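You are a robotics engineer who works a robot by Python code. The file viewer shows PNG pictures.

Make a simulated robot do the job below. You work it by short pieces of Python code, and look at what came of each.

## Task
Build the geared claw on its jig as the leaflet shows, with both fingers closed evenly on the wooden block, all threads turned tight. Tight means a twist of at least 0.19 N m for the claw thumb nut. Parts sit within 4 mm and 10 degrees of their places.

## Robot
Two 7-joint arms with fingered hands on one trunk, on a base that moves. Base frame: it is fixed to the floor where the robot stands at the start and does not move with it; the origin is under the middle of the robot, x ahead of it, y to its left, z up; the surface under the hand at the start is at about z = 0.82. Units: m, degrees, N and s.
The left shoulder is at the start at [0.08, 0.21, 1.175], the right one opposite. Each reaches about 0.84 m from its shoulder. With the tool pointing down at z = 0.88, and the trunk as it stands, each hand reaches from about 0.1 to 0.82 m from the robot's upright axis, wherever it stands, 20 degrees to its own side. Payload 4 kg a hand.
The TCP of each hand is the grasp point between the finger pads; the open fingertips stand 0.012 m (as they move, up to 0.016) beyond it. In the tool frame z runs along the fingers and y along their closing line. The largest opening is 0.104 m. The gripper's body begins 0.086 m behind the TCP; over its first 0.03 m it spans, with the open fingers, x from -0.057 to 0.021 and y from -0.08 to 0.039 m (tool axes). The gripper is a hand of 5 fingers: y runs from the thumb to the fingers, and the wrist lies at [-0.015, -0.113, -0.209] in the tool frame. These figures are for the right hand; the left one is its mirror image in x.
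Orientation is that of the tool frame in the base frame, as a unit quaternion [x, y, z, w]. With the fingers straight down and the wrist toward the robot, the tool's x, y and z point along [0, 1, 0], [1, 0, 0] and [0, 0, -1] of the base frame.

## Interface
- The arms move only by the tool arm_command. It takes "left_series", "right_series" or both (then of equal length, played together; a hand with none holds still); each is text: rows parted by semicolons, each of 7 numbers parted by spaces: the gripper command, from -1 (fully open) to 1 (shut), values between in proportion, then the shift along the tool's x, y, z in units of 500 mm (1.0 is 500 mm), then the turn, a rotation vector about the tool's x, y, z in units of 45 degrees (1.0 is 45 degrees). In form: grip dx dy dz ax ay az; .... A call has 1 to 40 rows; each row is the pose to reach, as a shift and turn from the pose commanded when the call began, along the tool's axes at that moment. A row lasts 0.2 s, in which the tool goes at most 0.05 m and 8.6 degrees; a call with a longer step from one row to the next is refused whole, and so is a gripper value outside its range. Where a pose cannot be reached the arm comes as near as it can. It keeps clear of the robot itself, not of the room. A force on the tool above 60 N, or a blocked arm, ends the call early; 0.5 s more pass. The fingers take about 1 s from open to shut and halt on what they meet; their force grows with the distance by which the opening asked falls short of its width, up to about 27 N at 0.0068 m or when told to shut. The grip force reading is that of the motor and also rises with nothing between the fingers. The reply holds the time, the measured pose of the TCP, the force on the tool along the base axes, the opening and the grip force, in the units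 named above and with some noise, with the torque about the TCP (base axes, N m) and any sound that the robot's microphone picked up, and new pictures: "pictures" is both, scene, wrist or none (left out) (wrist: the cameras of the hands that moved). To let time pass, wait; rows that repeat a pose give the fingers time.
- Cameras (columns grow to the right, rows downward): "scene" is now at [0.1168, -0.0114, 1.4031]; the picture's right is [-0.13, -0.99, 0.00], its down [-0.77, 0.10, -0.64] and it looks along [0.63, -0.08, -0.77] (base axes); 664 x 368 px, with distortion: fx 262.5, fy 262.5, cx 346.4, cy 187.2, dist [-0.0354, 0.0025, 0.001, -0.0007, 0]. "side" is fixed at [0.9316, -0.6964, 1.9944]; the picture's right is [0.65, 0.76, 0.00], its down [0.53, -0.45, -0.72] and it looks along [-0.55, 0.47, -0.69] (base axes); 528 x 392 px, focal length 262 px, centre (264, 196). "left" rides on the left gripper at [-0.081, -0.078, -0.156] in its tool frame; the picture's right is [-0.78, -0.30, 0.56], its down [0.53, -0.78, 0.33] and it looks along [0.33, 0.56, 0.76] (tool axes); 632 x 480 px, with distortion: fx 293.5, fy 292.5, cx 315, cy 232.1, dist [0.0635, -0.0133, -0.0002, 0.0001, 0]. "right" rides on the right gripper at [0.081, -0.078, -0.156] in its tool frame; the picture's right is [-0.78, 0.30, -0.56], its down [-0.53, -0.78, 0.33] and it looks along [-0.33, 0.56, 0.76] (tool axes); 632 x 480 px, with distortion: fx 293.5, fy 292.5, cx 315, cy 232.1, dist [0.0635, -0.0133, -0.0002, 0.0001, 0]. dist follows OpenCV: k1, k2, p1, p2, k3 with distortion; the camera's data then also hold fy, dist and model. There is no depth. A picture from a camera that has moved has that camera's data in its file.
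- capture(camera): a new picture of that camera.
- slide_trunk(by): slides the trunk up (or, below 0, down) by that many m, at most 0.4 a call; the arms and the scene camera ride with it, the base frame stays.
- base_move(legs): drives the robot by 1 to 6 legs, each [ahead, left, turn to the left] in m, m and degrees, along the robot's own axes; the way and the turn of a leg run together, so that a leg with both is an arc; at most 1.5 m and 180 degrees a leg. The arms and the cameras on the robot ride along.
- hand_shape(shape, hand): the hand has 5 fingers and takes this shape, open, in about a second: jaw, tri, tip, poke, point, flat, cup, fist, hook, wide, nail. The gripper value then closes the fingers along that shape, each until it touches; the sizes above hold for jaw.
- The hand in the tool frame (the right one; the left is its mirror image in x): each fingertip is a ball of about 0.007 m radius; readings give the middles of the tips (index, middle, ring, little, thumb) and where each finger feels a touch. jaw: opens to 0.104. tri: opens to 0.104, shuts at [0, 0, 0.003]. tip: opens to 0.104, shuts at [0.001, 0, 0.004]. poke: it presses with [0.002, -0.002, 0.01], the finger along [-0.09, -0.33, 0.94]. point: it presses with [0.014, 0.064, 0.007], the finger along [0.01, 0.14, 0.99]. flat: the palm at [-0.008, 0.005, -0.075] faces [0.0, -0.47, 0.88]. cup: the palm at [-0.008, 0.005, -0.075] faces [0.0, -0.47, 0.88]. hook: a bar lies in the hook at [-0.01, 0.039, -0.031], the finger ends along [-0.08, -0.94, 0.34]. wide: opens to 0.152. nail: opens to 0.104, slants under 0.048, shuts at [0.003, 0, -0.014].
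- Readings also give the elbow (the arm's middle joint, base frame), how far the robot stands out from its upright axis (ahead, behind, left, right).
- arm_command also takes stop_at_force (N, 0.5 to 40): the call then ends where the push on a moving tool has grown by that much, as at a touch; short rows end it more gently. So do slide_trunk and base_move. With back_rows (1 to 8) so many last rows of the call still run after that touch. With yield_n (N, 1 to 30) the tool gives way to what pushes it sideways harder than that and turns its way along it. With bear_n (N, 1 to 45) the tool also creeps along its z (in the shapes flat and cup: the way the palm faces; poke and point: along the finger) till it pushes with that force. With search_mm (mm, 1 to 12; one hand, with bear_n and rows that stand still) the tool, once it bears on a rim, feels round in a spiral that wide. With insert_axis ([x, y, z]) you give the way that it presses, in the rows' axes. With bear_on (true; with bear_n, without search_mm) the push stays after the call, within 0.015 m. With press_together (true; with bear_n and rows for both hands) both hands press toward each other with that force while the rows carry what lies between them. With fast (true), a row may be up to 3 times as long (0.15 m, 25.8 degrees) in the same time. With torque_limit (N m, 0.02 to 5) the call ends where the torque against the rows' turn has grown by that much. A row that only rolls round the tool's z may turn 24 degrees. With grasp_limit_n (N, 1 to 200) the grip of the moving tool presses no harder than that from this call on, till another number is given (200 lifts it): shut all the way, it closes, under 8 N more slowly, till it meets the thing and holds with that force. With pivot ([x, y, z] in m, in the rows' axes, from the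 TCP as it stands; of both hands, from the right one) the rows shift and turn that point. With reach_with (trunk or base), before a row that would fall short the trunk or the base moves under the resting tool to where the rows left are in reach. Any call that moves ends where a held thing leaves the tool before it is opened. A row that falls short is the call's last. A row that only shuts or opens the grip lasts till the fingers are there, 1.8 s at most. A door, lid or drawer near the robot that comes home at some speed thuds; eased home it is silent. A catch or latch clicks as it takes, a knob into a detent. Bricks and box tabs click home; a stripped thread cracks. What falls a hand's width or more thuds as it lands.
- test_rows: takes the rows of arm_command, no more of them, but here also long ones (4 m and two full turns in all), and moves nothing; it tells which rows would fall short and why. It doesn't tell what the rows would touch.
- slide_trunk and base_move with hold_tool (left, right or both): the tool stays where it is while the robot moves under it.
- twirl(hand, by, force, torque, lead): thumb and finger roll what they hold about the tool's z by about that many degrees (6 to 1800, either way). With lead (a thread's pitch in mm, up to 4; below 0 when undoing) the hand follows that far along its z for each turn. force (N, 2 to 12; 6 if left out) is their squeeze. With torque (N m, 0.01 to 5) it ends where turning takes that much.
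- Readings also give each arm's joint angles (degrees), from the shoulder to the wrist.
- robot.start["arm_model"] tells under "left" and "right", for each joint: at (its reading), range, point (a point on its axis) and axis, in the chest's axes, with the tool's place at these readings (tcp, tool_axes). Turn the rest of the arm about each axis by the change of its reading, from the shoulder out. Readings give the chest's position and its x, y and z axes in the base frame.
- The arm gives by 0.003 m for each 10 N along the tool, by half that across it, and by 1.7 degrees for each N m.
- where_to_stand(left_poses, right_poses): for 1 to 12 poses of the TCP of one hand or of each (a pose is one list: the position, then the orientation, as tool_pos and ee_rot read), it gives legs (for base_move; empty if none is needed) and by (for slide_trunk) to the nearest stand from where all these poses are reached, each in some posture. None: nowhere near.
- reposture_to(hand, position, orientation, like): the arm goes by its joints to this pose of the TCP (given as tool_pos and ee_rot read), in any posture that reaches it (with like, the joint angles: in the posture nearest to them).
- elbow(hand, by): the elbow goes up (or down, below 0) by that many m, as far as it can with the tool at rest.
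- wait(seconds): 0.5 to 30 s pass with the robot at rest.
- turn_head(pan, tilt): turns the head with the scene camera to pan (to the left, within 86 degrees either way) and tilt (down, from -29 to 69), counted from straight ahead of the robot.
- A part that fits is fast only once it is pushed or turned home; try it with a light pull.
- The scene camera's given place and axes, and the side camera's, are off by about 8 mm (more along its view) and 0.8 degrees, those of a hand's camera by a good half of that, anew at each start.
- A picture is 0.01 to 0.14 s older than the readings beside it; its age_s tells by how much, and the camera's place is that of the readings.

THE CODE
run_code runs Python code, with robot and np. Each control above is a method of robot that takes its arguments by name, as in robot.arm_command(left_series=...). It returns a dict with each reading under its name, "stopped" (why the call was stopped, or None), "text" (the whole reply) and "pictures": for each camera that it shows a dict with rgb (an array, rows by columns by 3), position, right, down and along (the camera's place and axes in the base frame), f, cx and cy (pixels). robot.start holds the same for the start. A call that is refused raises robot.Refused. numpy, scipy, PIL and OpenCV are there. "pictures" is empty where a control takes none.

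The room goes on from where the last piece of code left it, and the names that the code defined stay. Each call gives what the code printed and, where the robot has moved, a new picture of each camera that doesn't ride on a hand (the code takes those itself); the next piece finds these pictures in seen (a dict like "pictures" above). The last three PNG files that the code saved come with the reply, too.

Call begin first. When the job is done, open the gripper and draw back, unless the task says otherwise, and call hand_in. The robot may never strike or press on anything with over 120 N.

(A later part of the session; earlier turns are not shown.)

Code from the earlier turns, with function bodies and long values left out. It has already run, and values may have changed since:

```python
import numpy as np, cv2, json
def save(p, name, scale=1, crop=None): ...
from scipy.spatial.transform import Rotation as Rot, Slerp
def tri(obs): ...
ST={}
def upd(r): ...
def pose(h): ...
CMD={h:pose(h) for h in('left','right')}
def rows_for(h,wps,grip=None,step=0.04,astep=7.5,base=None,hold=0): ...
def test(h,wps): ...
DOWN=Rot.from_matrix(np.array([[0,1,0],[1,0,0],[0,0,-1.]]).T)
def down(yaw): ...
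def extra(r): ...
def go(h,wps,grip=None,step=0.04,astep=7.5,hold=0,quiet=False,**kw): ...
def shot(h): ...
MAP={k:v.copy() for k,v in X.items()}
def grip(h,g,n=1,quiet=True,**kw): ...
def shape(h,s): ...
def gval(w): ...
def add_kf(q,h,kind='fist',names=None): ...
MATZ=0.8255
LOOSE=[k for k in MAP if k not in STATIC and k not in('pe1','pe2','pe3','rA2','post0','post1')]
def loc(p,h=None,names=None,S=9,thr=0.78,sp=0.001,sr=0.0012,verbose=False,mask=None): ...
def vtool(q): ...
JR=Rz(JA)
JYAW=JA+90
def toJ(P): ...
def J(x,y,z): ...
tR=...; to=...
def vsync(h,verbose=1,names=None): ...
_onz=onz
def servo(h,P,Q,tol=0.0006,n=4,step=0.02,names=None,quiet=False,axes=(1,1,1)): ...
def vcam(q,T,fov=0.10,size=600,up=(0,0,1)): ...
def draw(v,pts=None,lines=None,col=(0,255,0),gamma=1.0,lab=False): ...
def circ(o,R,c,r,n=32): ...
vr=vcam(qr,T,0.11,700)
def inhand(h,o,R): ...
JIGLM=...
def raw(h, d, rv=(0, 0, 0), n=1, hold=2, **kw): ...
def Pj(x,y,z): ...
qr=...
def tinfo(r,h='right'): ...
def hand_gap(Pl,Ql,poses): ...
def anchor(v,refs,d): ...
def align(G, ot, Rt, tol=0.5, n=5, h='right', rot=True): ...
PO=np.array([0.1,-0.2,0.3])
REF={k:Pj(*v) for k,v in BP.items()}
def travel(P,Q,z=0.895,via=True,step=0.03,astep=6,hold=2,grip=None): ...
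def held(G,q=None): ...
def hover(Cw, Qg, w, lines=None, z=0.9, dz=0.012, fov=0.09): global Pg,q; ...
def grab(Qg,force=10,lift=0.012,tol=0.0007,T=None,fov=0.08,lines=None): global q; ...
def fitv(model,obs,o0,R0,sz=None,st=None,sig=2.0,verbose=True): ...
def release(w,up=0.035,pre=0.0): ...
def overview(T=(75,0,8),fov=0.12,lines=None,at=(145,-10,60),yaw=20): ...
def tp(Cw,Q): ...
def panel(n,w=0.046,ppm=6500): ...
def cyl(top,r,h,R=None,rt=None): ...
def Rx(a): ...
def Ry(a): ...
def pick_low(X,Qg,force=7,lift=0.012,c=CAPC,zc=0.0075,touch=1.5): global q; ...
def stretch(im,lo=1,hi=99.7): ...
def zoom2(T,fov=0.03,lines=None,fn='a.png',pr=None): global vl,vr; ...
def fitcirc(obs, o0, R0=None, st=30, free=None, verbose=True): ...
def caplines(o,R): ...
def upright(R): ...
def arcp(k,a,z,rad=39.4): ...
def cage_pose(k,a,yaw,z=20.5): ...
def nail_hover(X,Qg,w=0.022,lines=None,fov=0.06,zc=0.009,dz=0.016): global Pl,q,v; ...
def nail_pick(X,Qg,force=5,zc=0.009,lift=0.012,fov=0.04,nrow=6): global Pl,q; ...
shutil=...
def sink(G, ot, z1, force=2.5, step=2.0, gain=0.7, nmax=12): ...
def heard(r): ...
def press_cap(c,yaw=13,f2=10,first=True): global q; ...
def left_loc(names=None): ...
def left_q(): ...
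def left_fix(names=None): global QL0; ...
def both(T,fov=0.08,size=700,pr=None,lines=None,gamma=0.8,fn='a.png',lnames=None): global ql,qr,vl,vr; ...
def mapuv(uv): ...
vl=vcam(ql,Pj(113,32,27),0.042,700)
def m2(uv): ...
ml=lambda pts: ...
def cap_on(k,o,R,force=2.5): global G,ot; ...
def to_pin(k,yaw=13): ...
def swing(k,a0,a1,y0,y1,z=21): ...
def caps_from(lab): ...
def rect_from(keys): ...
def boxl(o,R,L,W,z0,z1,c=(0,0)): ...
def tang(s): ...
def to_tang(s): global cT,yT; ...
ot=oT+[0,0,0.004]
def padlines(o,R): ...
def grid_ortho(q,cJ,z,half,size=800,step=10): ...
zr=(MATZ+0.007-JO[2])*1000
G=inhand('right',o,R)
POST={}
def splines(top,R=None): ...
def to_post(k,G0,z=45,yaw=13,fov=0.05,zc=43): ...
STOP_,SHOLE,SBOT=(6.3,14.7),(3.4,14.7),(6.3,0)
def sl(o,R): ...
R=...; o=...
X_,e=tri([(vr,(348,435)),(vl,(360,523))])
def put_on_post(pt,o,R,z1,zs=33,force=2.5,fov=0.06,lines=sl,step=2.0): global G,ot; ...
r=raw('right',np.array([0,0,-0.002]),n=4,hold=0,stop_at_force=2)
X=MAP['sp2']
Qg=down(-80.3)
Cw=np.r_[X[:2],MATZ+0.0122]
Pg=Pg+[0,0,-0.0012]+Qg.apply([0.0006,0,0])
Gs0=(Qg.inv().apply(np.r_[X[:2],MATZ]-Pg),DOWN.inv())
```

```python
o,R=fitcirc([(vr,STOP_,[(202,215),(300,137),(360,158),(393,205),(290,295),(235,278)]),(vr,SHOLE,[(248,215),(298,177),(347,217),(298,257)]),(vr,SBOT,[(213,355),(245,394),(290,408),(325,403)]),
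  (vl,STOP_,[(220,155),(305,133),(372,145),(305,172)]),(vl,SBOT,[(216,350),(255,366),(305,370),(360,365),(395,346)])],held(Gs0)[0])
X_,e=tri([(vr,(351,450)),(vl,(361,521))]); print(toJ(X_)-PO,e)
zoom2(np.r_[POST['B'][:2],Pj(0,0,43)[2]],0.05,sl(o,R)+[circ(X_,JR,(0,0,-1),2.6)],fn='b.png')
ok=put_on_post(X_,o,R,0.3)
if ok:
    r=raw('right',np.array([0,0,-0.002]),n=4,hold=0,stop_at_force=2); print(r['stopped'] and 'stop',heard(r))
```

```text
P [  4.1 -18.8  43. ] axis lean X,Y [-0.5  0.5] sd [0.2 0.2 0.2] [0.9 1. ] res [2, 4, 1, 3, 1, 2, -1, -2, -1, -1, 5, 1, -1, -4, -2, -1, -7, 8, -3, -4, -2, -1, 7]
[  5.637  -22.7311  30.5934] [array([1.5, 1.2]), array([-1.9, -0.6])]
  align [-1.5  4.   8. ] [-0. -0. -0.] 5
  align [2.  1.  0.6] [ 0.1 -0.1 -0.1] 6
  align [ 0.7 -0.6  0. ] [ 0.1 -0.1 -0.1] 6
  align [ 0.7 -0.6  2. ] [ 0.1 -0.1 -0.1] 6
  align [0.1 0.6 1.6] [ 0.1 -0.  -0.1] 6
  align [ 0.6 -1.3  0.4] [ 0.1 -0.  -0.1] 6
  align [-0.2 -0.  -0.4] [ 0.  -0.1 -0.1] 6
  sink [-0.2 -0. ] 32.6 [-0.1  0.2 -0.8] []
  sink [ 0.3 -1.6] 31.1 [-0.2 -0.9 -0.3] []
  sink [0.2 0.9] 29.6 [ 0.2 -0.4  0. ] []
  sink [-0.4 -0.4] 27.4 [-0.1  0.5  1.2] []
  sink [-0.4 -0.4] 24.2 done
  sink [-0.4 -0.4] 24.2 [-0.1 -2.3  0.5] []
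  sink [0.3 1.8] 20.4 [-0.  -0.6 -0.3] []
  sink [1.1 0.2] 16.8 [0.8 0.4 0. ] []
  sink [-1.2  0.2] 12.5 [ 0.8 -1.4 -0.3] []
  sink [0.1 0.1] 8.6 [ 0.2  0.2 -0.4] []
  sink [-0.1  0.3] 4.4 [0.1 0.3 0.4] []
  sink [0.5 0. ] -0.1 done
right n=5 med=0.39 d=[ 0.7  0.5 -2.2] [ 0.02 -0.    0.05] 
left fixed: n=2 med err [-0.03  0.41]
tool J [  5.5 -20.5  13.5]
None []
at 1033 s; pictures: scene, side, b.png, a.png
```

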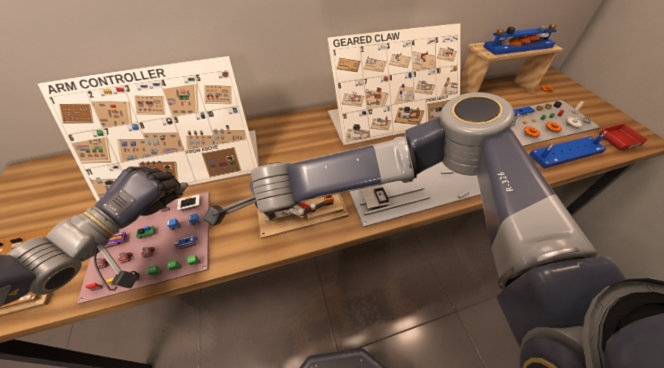

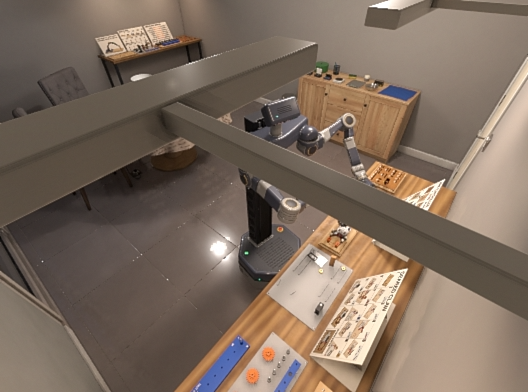

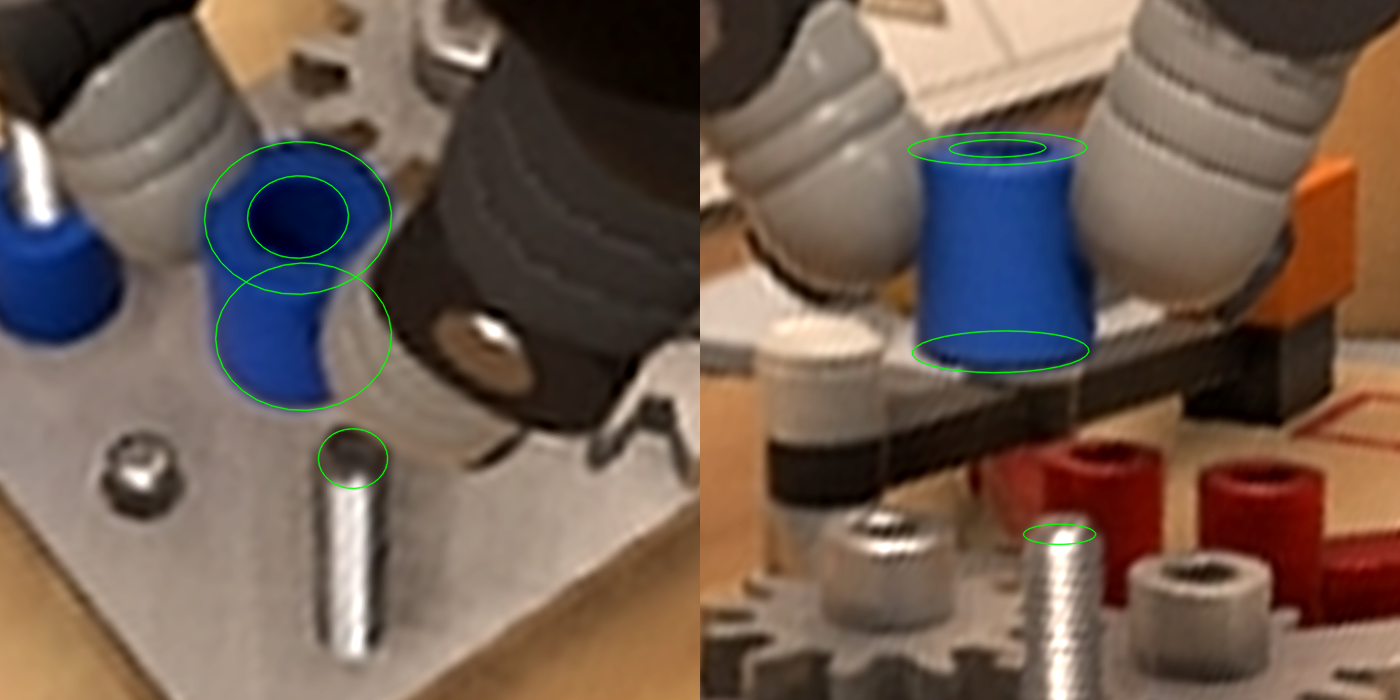

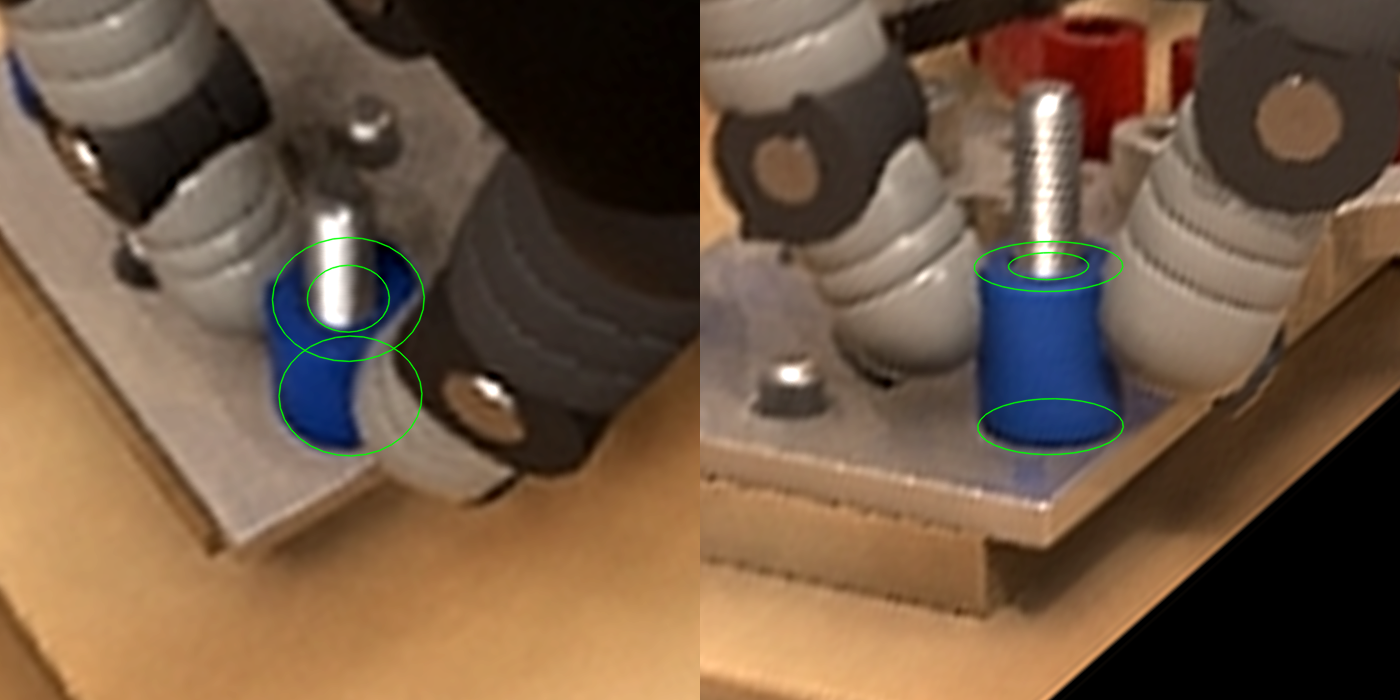

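```python
release(0.021,up=0.05)
overview(T=(45,0,10),fov=0.14,at=(110,10,80),yaw=13); shutil.copy('a.png','b.png')
print(to,toJ(to),(JR.inv()*tR).as_euler('ZYX',degrees=True))
for k in('tp0','tp1','tp2','tp3','tph0','tph1','tph2','cr0','cr1','cr2','cr3','rA0','rA1','rA2','rA3','rB0','rB3','nut1','bk0','bk1','bk2','bk3'): print(k,np.round(toJ(MAP[k]),1),'above mat',round((MAP[k][2]-MATZ)*1000,1),'plate frame',np.round(tR.inv().apply(MAP[k]-to)*1000,1))
shape('right','tri'); r=grip('right',gval(0.075),1)
Qg=down(5); P=J(330,-25,75)
travel(P,Qg,z=0.925)
q=vsync('right')
save(np.hstack([grid_ortho(q,(280,-25),zr,0.085,700),draw(vcam(q,J(275,-35,-9),0.15,700))]),'a.png')
```

```text
open 20.0 gf 0.2 tips [[-0.2, 18.2, 3.9], [-9.6, -3.3, -47.8], [0.1, -18.5, 2.7]] touch [] [0.21, -0.13, 0.31]
right n=9 med=0.20 d=[ 0.3  0.5 -1.4] [ 0.13 -0.03 -0.02] 
left fixed: n=12 med err [ 0.04 -0.02]
tool J [107.2   8.   79.9]
[0.5548 0.0045 0.8311] [272.7099  12.1526 -10.5795] [-94.3533  -6.2481   0.158 ]
tp0 [245.8  27.8 -12.8] above mat 3.4 plate frame [-13.7 -28.   -0.7]
tp1 [302.2  23.5 -12.4] above mat 3.8 plate frame [-13.6  28.5  -0.4]
tp2 [295.1 -67.8  -2.6] above mat 13.6 plate frame [78.4 28.4 -0.7]
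tp3 [238.9 -63.7  -2.5] above mat 13.7 plate frame [ 78.6 -27.9  -0.4]
tph0 [250.7  13.9 -10.7] above mat 5.5 plate frame [ -0.1 -22.1  -0.1]
tph1 [294.7  10.4 -10.4] above mat 5.8 plate frame [ 0.1 22.1  0.1]
tph2 [284.6 -30.8  -6.3] above mat 9.9 plate frame [42.1 15.1 -0.3]
cr0 [272.6 -16.1   2. ] above mat 18.2 plate frame [29.4  2.1  9.4]
cr1 [298.3 -17.8   2.1] above mat 18.3 plate frame [29.2 27.8  9.5]
cr2 [294.1 -62.1   6.7] above mat 22.9 plate frame [73.9 27.   9.3]
cr3 [269.5 -61.1   7.4] above mat 23.6 plate frame [74.8  2.4  9.9]
rA0 [226.9 -70.8  -8.1] above mat 8.1 plate frame [ 85.9 -39.4  -6.8]
rA1 [408.4 -71.2  -8.8] above mat 7.4 plate frame [ 72.6 141.6  -6.6]
rA2 [408.4 -76.4  -9.4] above mat 6.8 plate frame [ 77.6 142.   -7.7]
rA3 [227.  -76.9  -7.3] above mat 8.9 plate frame [ 92.1 -38.9  -6.7]
rB0 [226.7 -39.5 -10.2] above mat 6.0 plate frame [ 54.7 -41.9  -5.5]
rB3 [226.7 -45.6  -9.3] above mat 6.9 plate frame [ 60.8 -41.5  -5.3]
nut1 [325.2  34.6  -3.8] above mat 12.4 plate frame [-25.5  50.6   9.4]
bk0 [247.6  63.8  59.6] above mat 75.8 plate frame [-41.6 -28.8  75.2]
bk1 [260.   68.3  59.1] above mat 75.3 plate frame [-47.1 -16.8  75.3]
bk2 [267.2  45.3  59.1] above mat 75.3 plate frame [-24.9  -7.8  72.8]
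bk3 [254.5  41.3  59. ] above mat 75.2 plate frame [-19.9 -20.2  72.2]
right n=24 med=0.24 d=[0.8 0.3 0.2] [ 0.02  0.05 -0.08]
at 1043 s; pictures: scene, side, b.png, a.png
```

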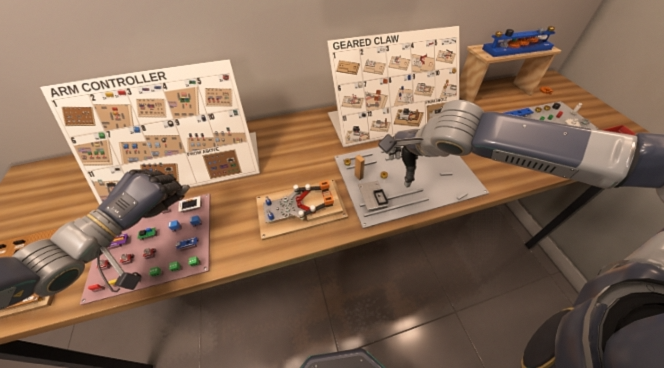

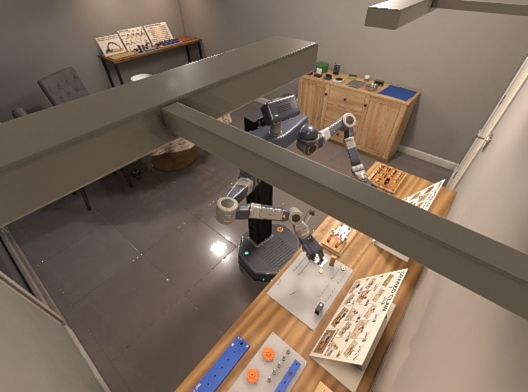

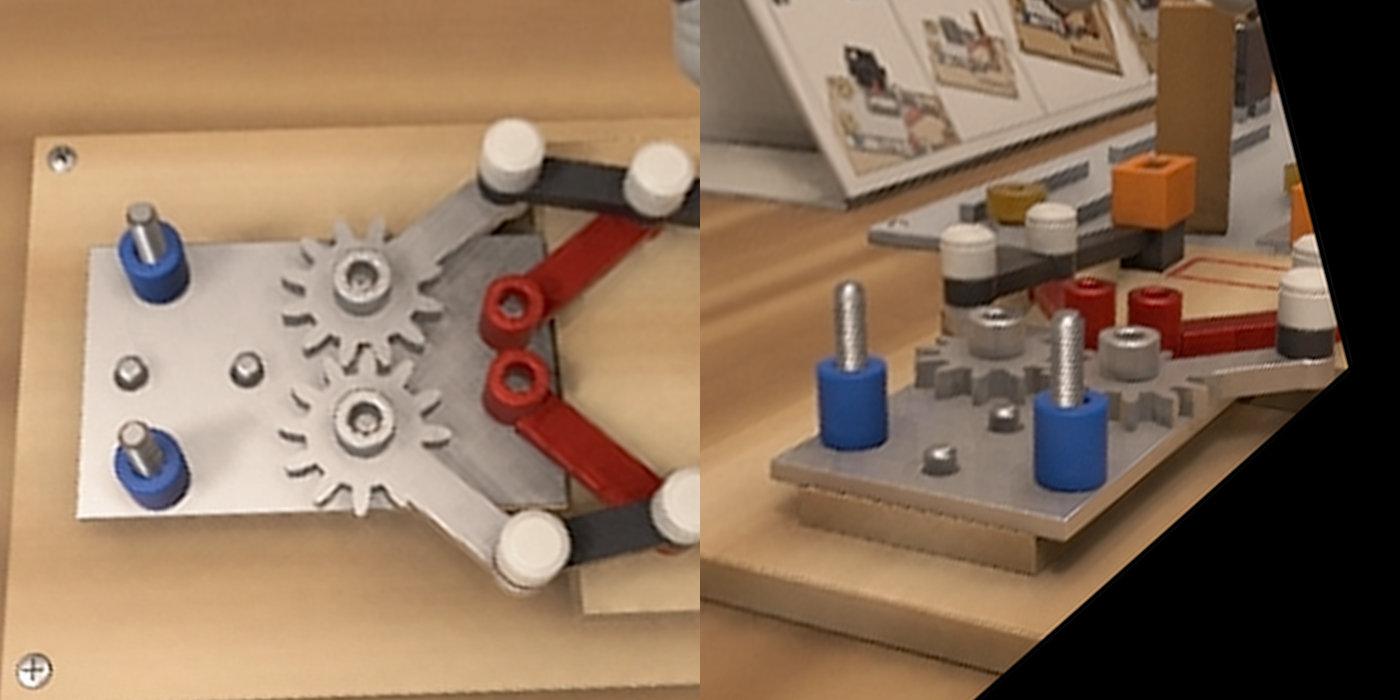

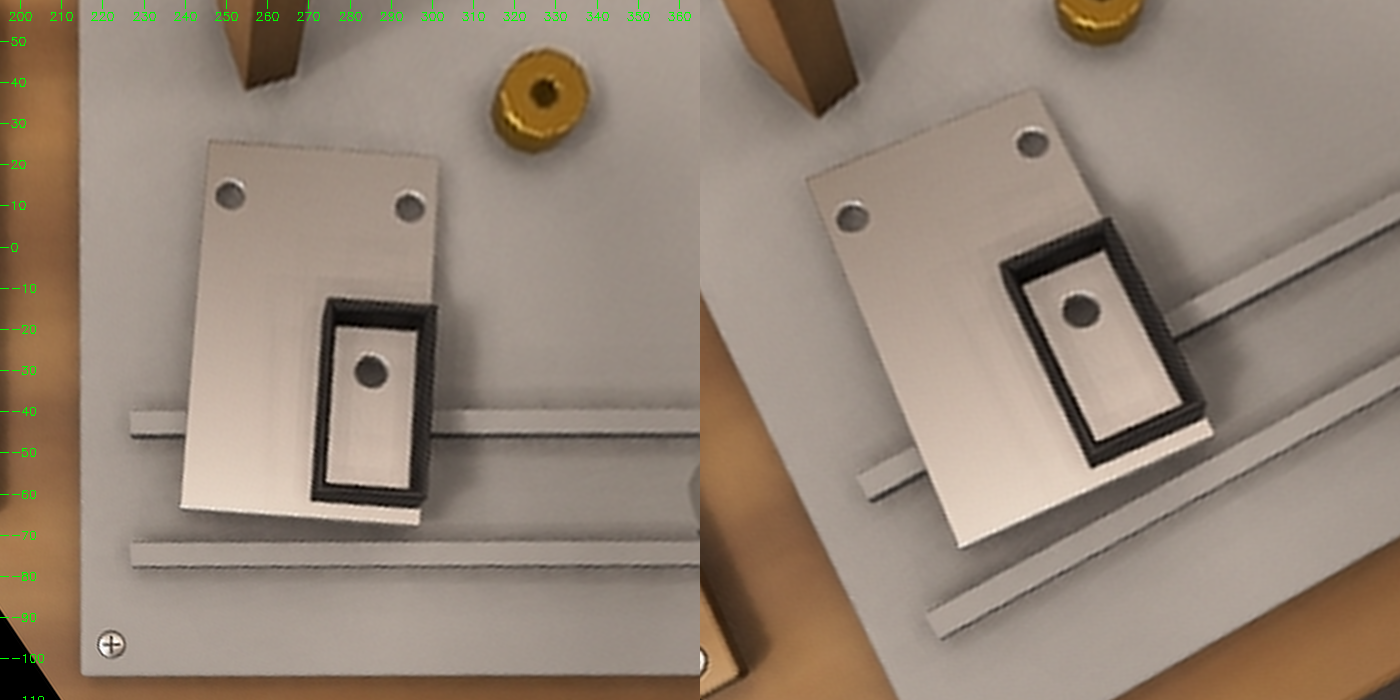

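```python
r=grip('right',gval(0.056),1)
TP_R=Rot.from_matrix(np.array([[0,-1,0],[-1,0,0],[0,0,-1]]).T)   # tool axes in the plate's frame
Qj=JR*TP_R; print((Qj*DOWN.inv()).as_euler('ZYX',degrees=True))
Pj_=Pj(57.5,15,58)
wps=[(J(200,-60,70),down(JYAW+10)),(J(130,-30,65),down(JYAW+60)),(Pj_,Qj),(Pj(57.5,15,28),Qj)]
print(test('right',wps)[:300]); print(hand_gap(*pose('left'),wps))
```

```text
[99.6794  0.      0.    ]
every row is in reach
right fingertips at the last pose, as now bent (base frame): [[0.506, 0.253, 0.867], [0.524, 0.254, 0.867], [0.547, 0.217, 0.926], [0.558, 0.217, 0.933], [0.527, 0.185, 0.868]]
0.107097521479072
at 1045 s; pictures: scene, side
```

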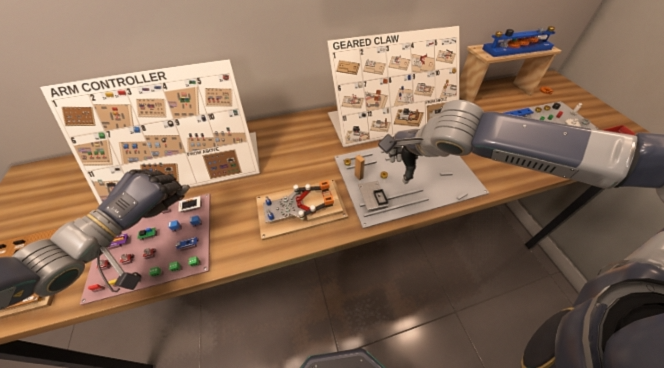

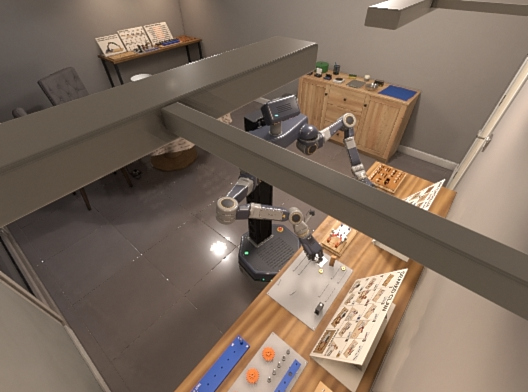

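```python
r=go('right',wps[:3],hold=2,quiet=True,step=0.03,astep=6); print(extra(r),ST['right_joint angles'],ST['right_elbow'])
qr=loc(shot('right'),names=JIGLM,verbose=2); ql=left_q(); CMD['right']=vtool(qr)
L=[circ(POST[k],JR,(0,0,0),2.6) for k in 'AB']+[circ(MAP[k],JR,(0,0,0),2) for k in JIGLM]
save(np.hstack([draw(vcam(qr,Pj(45,0,15),0.2,700),None,L),draw(vcam(ql,Pj(30,0,35),0.12,700),None,L)]),'a.png'); save(qr,'b.png',1.5)
```

```text
["right joints allow a turn about the tool's z of: [200.0, -50.0]"] [8.8, 82.2, -85.5, 58.0, 111.6, -67.2, -57.1] [0.3695, -0.1305, 1.1066]
right n=3 med=0.35 d=[-1.4  1.8 -0.8] [-0.    0.01 -0.  ] {'jNL': 0.3, 'pl3': 0.5, 'rr0': 0.1}
left fixed: n=1 med err [0.03 0.96]
at 1049 s; pictures: scene, side, a.png, b.png
```

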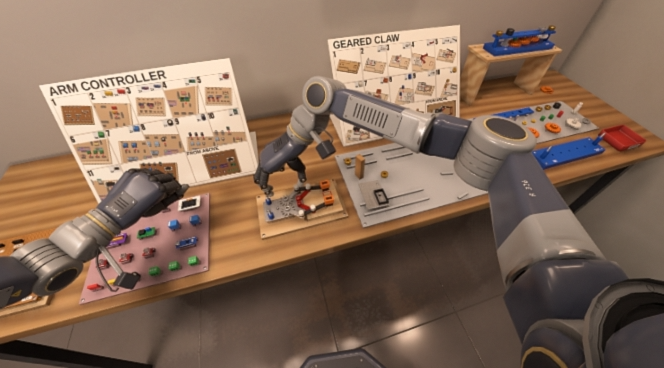

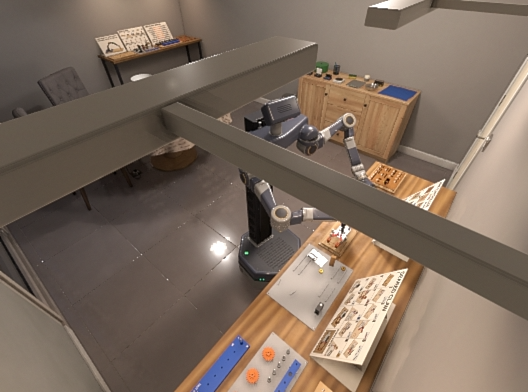

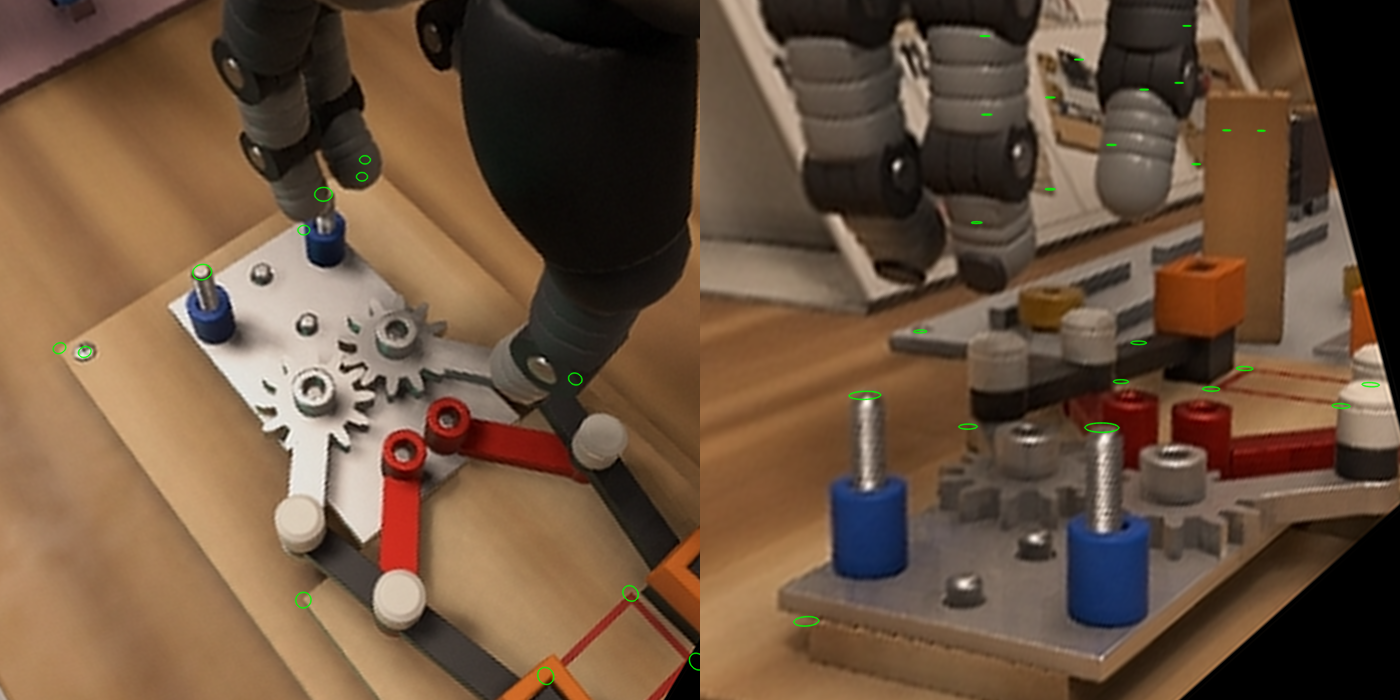

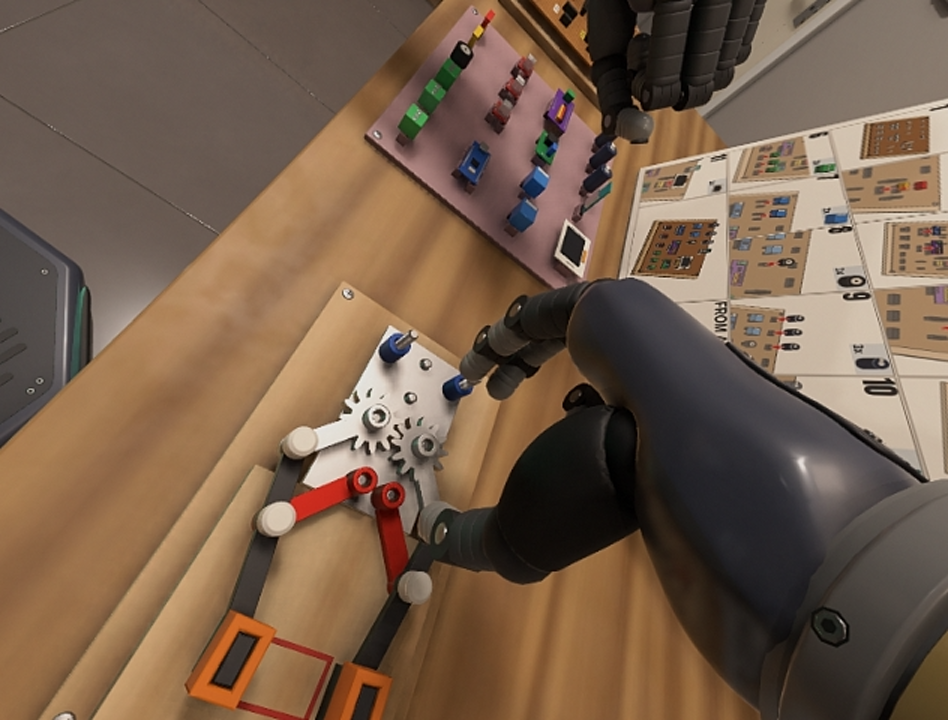

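```python
v=vcam(qr,Pj(45,0,15),0.2,700); qk=qr
MAP['t_gB']=_onz(v,(299,519),Pj(0,0,22.5)[2]); MAP['t_lB']=_onz(v,(399,594),Pj(0,0,22.5)[2]); MAP['t_lA']=_onz(v,(601,437),Pj(0,0,22.5)[2])
MAP['t_pl3']=MAP['pl3']
print([np.round(toJ(MAP[k])-PO,1) for k in('t_gB','t_lB','t_lA')], toJ(_onz(v,(202,271),POST['B'][2]))-PO)
add_kf(qk,'right','open'); JIGLM0=list(JIGLM); JIGLM+=['t_gB','t_lB','t_lA']
r=go('right',[wps[1],wps[0]],hold=1,quiet=True,step=0.03,astep=6)
left_fix()
for k in('tp0','tp3','tph0','tph1','tph2'): LOOSE.remove(k)
def tpf(x,y,z,o=None,R=None): return (to if o is None else o)+(tR if R is None else R).apply(np.array([x,y,z])/1000)
def tplines(o,R): return boxl(o,R,92,56.5,-3.3,-0.3,c=(32.4,0.2))+boxl(o,R,45,25.3,-0.3,9.6,c=(51.7,14.9))+[circ(o,R,(0,s,-0.2),3.3) for s in(-22,22)]+[circ(o,R,(42,15,-0.2),3.8)]
Qg=tR*TP_R
Cw=tpf(51.7,14.9,7.3); Pg=Cw-Qg.apply([-0.0004,-0.0008,0.0038])
up=tR.apply([0,0,1])
print(test('right',[(Pg+up*0.04,Qg),(Pg,Qg)])[:60])
r=go('right',[(Pg+[0,0,0.06],Qg),(Pg+up*0.03,Qg)],hold=2,quiet=True,step=0.025,astep=5)
q=vsync('right'); q=servo('right',Pg+up*0.016,Qg,tol=0.001,n=2)
save(np.hstack([draw(vcam(q,Cw,0.09,700),None,tplines(to,tR)),draw(vcam(q,Cw,0.22,700))]),'a.png'); print(tinfo(ST))
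```

```text
[array([ 77.3, -42.3,  22.5]), array([106.6, -34.9,  22.5]), array([109.3,  31.9,  22.5])] [  6.0003 -21.5835  30.3093]
left n=21 med=0.26 d=[ 1.6 -0.4 -0.4] [0.04 0.04 0.12] {'jFL': 0.2, 'mFL': 0.9, 'L0': 0.2, 'L1': 0.4, 'L2': 0.3, 'L5': 0.4, 'L6': 0.1, 'L7': 0.1, 'L8': 0.3, 'L9': 0.3, 'L10': 0.2, 'L11': 0.2, 'L12': 0.3, 'L13': 0.4, 'L14': 0.2, 'L15': 0.2, 'L16': 0.5, 'L17': 0.2, 'L19': 0.3, 'L20': 0.4, 'L21': 0.2}
every row is in reach
right fingertips at the last pose, as 
right n=27 med=0.22 d=[ 0.8  0.4 -0.5] [-0.07  0.03 -0.08] 
  servo [ 1.  -0.6 -1.1] [-0.03 -0.03 -0.3 ] n=27 med=0.24 d=[ 0.9  0.2 -1. ] [-0.01  0.01 -0.04]
  servo [-0.3  0.9  0.2] [-0.06 -0.04 -0.33] n=28 med=0.30 d=[-0.  -0.2 -0.9] [0.01 0.06 0.01]
open 55.8 gf 0.0 tips [[9.7, 36.1, 4.2], [-8.7, 35.0, 3.8], [0.1, -36.7, 3.5]] touch []
at 1056 s; pictures: scene, side, a.png
```

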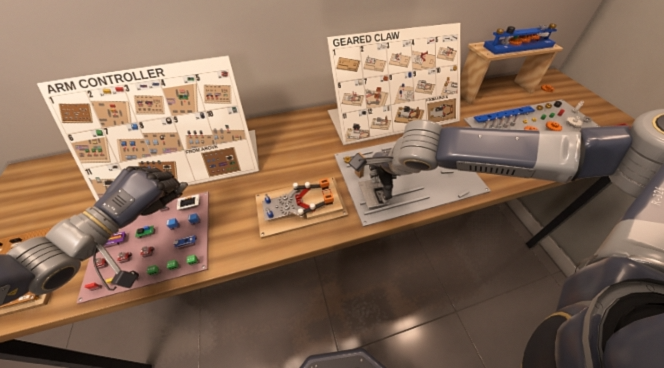

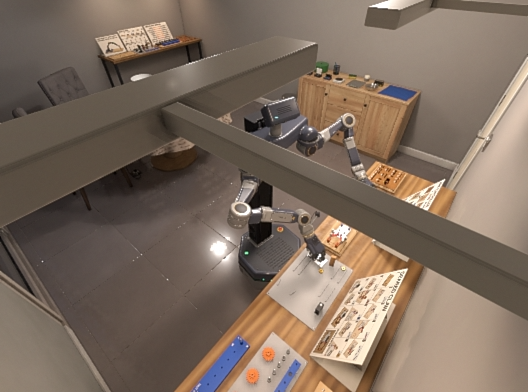

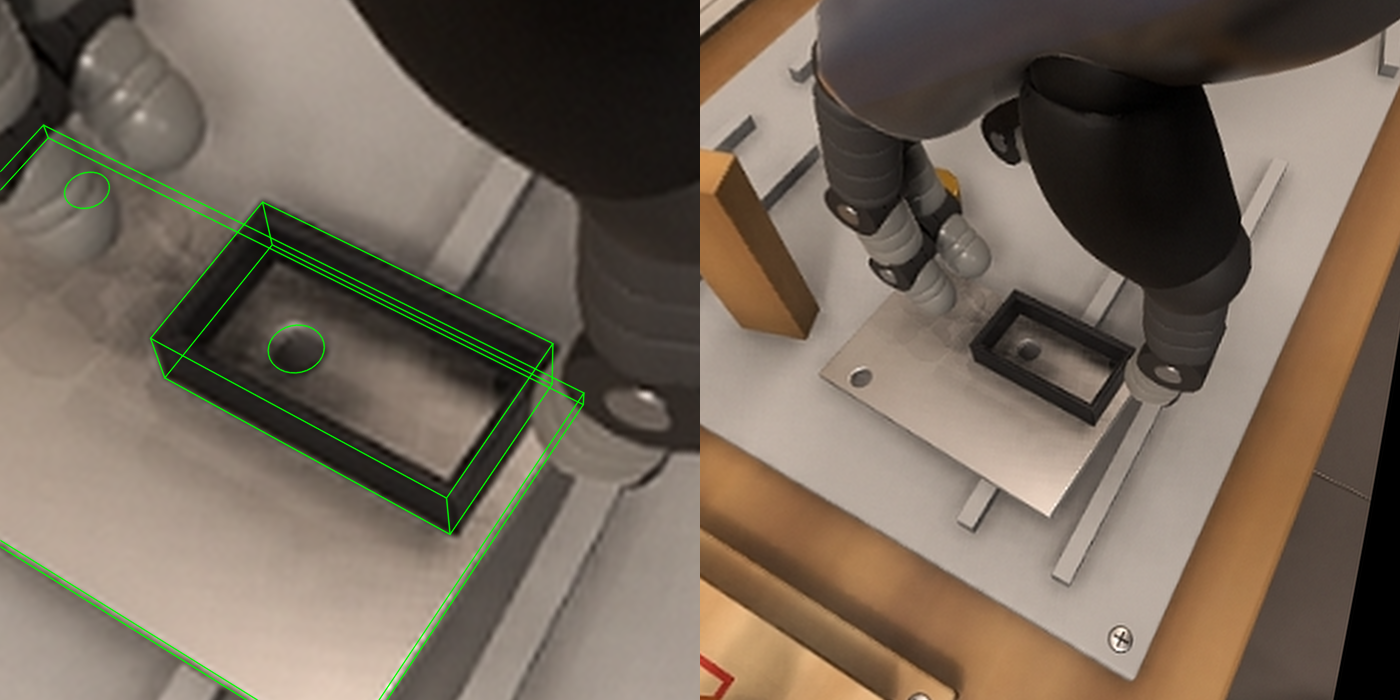

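```python
Qg2=Qg*Rx(-0.7)
q=servo('right',Pg+up*0.004,Qg2,tol=0.0008,n=2,step=0.004)
r=raw('right',-up*0.0065,n=13,hold=0,stop_at_force=2); print(r['stopped'] and 'stop',r['right_force'],tinfo(r))
q=vsync('right'); e=Qg.inv().apply(CMD['right'][0]-Pg)*1000; print('off',e)
if e[2]>-0.8:
    r=grip('right',1,3,grasp_limit_n=14); print(tinfo(r),r.get('right_mean force'))
    q=vsync('right'); i1=draw(vcam(q,tpf(40,5,0),0.13,700),None,tplines(to,tR))
    Gt0=inhand('right',to,tR)
    r=raw('right',np.array([0,0,0.005]),n=4,hold=2); print(tinfo(r),r['stopped'],r.get('right_mean force'))
    r=upd(robot.wait(seconds=2)); print(tinfo(r))
    q=vsync('right'); i2=draw(vcam(q,tpf(40,5,5),0.13,700),None,tplines(*held(Gt0,q)))
    save(np.hstack([i1,i2]),'a.png')
```

```text
servo [1.5 0.1 0.7] [0.27 0.24 0.21] n=27 med=0.29 d=[ 0.9 -1.1 -1. ] [-0.07 -0.   -0.06]
  servo [-0.6 -0.1  0. ] [-0.36 -0.17  0.24] n=26 med=0.27 d=[ 0.5  1.2 -0.8] [-0.01  0.08 -0.06]
stop [0.7, 0.8, 1.2] open 55.7 gf 0.0 tips [[8.9, 35.0, 3.5], [-8.7, 35.0, 3.8], [0.1, -36.7, 3.5]] touch ['right_touch: [[0.0131, 0.0363, 0.0114], [-0.011, 0.0335, 0.0118], -, -, -]']
right n=25 med=0.27 d=[0.3 0.7 0.3] [-0.03 -0.01  0.04] 
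off [-0.5032 -1.2582  1.4279]
open 40.3 gf 13.5 tips [[7.8, 27.2, 4.7], [-8.5, 27.0, 4.4], [0.0, -28.8, 3.4]] touch ['right_touch: [[0.009, 0.0241, 0.0061], [-0.0083, 0.0217, 0.0045], -, -, [0.0004, -0.0236, 0.0034]]'] [0.16, -0.12, 1.81]
right n=26 med=0.24 d=[0.  0.7 0.5] [-0.04 -0.    0.04] 
open 39.8 gf 14.2 tips [[7.8, 27.2, 4.7], [-8.5, 27.0, 4.4], [0.0, -28.8, 3.4]] touch ['right_touch: [[0.0081, 0.0224, 0.0041], [-0.009, 0.0218, 0.0038], -, -, [0.0, -0.0239, 0.0026]]'] None [0.16, -0.09, -0.58]
open 40.3 gf 14.1 tips [[7.8, 27.2, 4.7], [-8.5, 27.0, 4.4], [-0.6, -28.6, 2.9]] touch ['right_touch: [[0.0084, 0.0224, 0.0036], [-0.0086, 0.0223, 0.0041], -, -, [-0.0007, -0.0239, 0.0035]]']
right n=26 med=0.18 d=[-0.3 -0.1 -1.1] [-0.06  0.06 -0.03]
at 1066 s; pictures: scene, side, a.png
```

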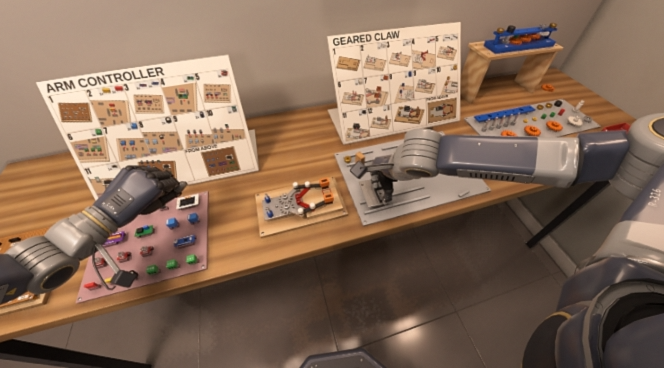

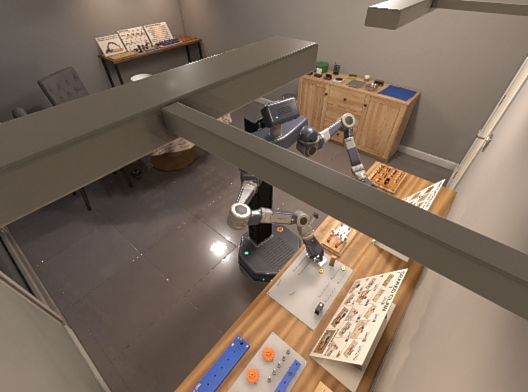

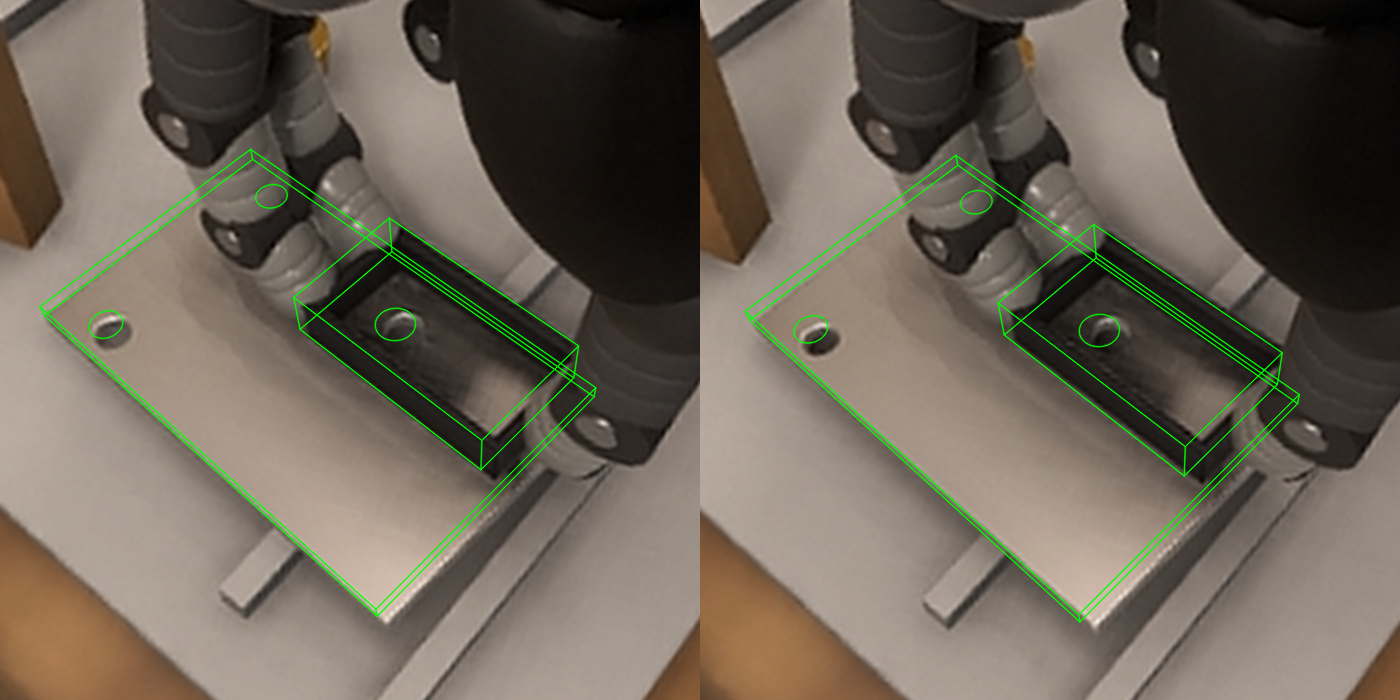

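```python
P0,Q0=CMD['right']; Ql_=down(JYAW-4.3)
w=[(P0+[0,0,0.02],Q0),(np.r_[(P0+JR.apply([-0.01,-0.025,0]))[:2],0.89],Ql_),(J(200,-65,58),down(JYAW+10)),(J(130,-30,58),down(JYAW+60)),(Pj(57.5,15,58),Qj)]
print(len(rows_for('right',w,None,0.02,5,hold=2)))
r=go('right',w,hold=2,quiet=True,step=0.02,astep=5); print(tinfo(r),extra(r))
both(Pj(35,0,40),0.11); CMD['right']=vtool(qr)
```

```text
25
open 39.2 gf 14.0 tips [[7.8, 27.2, 4.7], [-8.5, 27.0, 4.4], [0.1, -29.4, 3.2]] touch ['right_touch: [[0.0078, 0.0223, 0.0039], [-0.0093, 0.0215, 0.0036], -, -, [-0.0001, -0.0239, 0.0026]]'] ["right joints allow a turn about the tool's z of: [200.0, -50.0]"]
right n=8 med=0.50 d=[-0.9  0.4  1.5] [-0.02  0.    0.04] 
left fixed: n=1 med err [-0.01 -0.02]
tool J [57.4 13.7 60.4]
at 1072 s; pictures: scene, side, a.png
```

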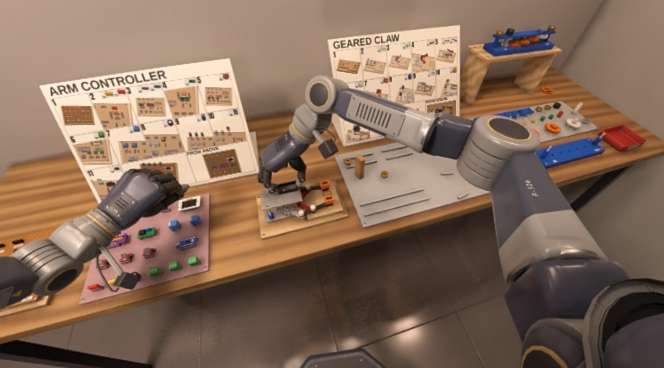

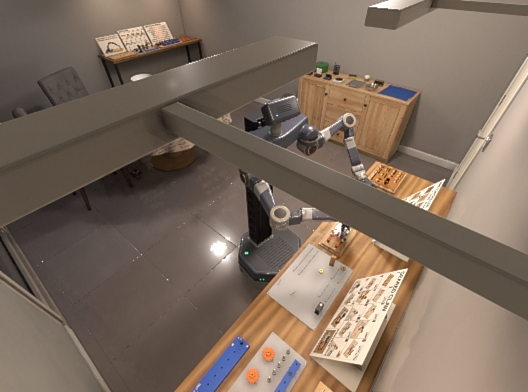

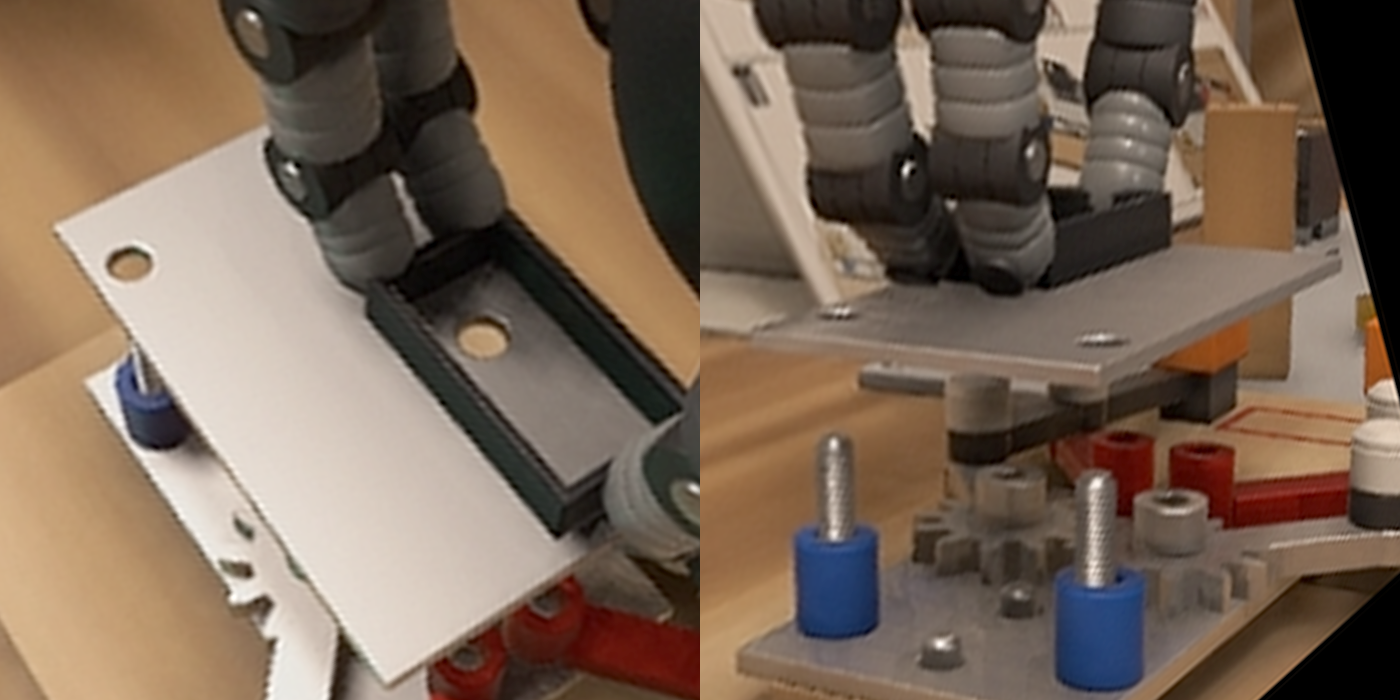

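```python
TPM={'tp0':(-13.6,-28,-0.3),'tp1':(-13.6,28.4,-0.3),'tp3':(78.4,-28,-0.3),'hB':(0,-22,-0.3),'hA':(0,22,-0.3),'hS':(42,15,-0.3),'c0':(29.2,2.2,9.6),'c1':(29.2,27.6,9.6),'c3':(74.2,2.2,9.6)}
POST['A']=Pj(5.6,21.8,30.3); POST['B']=Pj(5.9,-22.1,30.3)
REF['pA']=POST['A']; REF['pB']=POST['B']
o0,R0=held(Gt0)
ob=[(vr,{'tp0':(53,226),'tp3':(388,682),'hB':(131,264),'hS':(484,337),'c0':(370,280),'c1':(510,210),'c3':(565,502)}),
    anchor(vl,{'pA':(135,437),'pB':(398,474)},{'hA':(138,312),'hB':(402,340),'tp0':(400,368),'tp1':(50,331),'tp3':(643,257),'c3':(470,193)})]
o,R=fitv(TPM,ob,o0,R0,sig=2)
G=inhand('right',o,R)
L=tplines(o,R)+[circ(POST[k],JR,(0,0,0),2.0) for k in 'AB']
save(np.hstack([draw(vr,None,L,gamma=0.8),draw(vl,None,L,gamma=0.8)]),'a.png')
```

```text
anchor [4.6 0.9] [[0.0, 0.0], [-0.0, -0.0]]
fit P [ 7.6 -0.1 49. ] ypr [-0.8 -0.6 -0.9] sd [0.2 0.1 0.1] [0.2 0.3 0.2] res [4, 0, 2, 0, 1, 1, 1, 1, -3, -1, -5, -4, -2, 2, 2, 4, 1, 1, -3, -3, 0, -1, -2, -1, 1, 0]
at 1072 s; pictures: a.png
```

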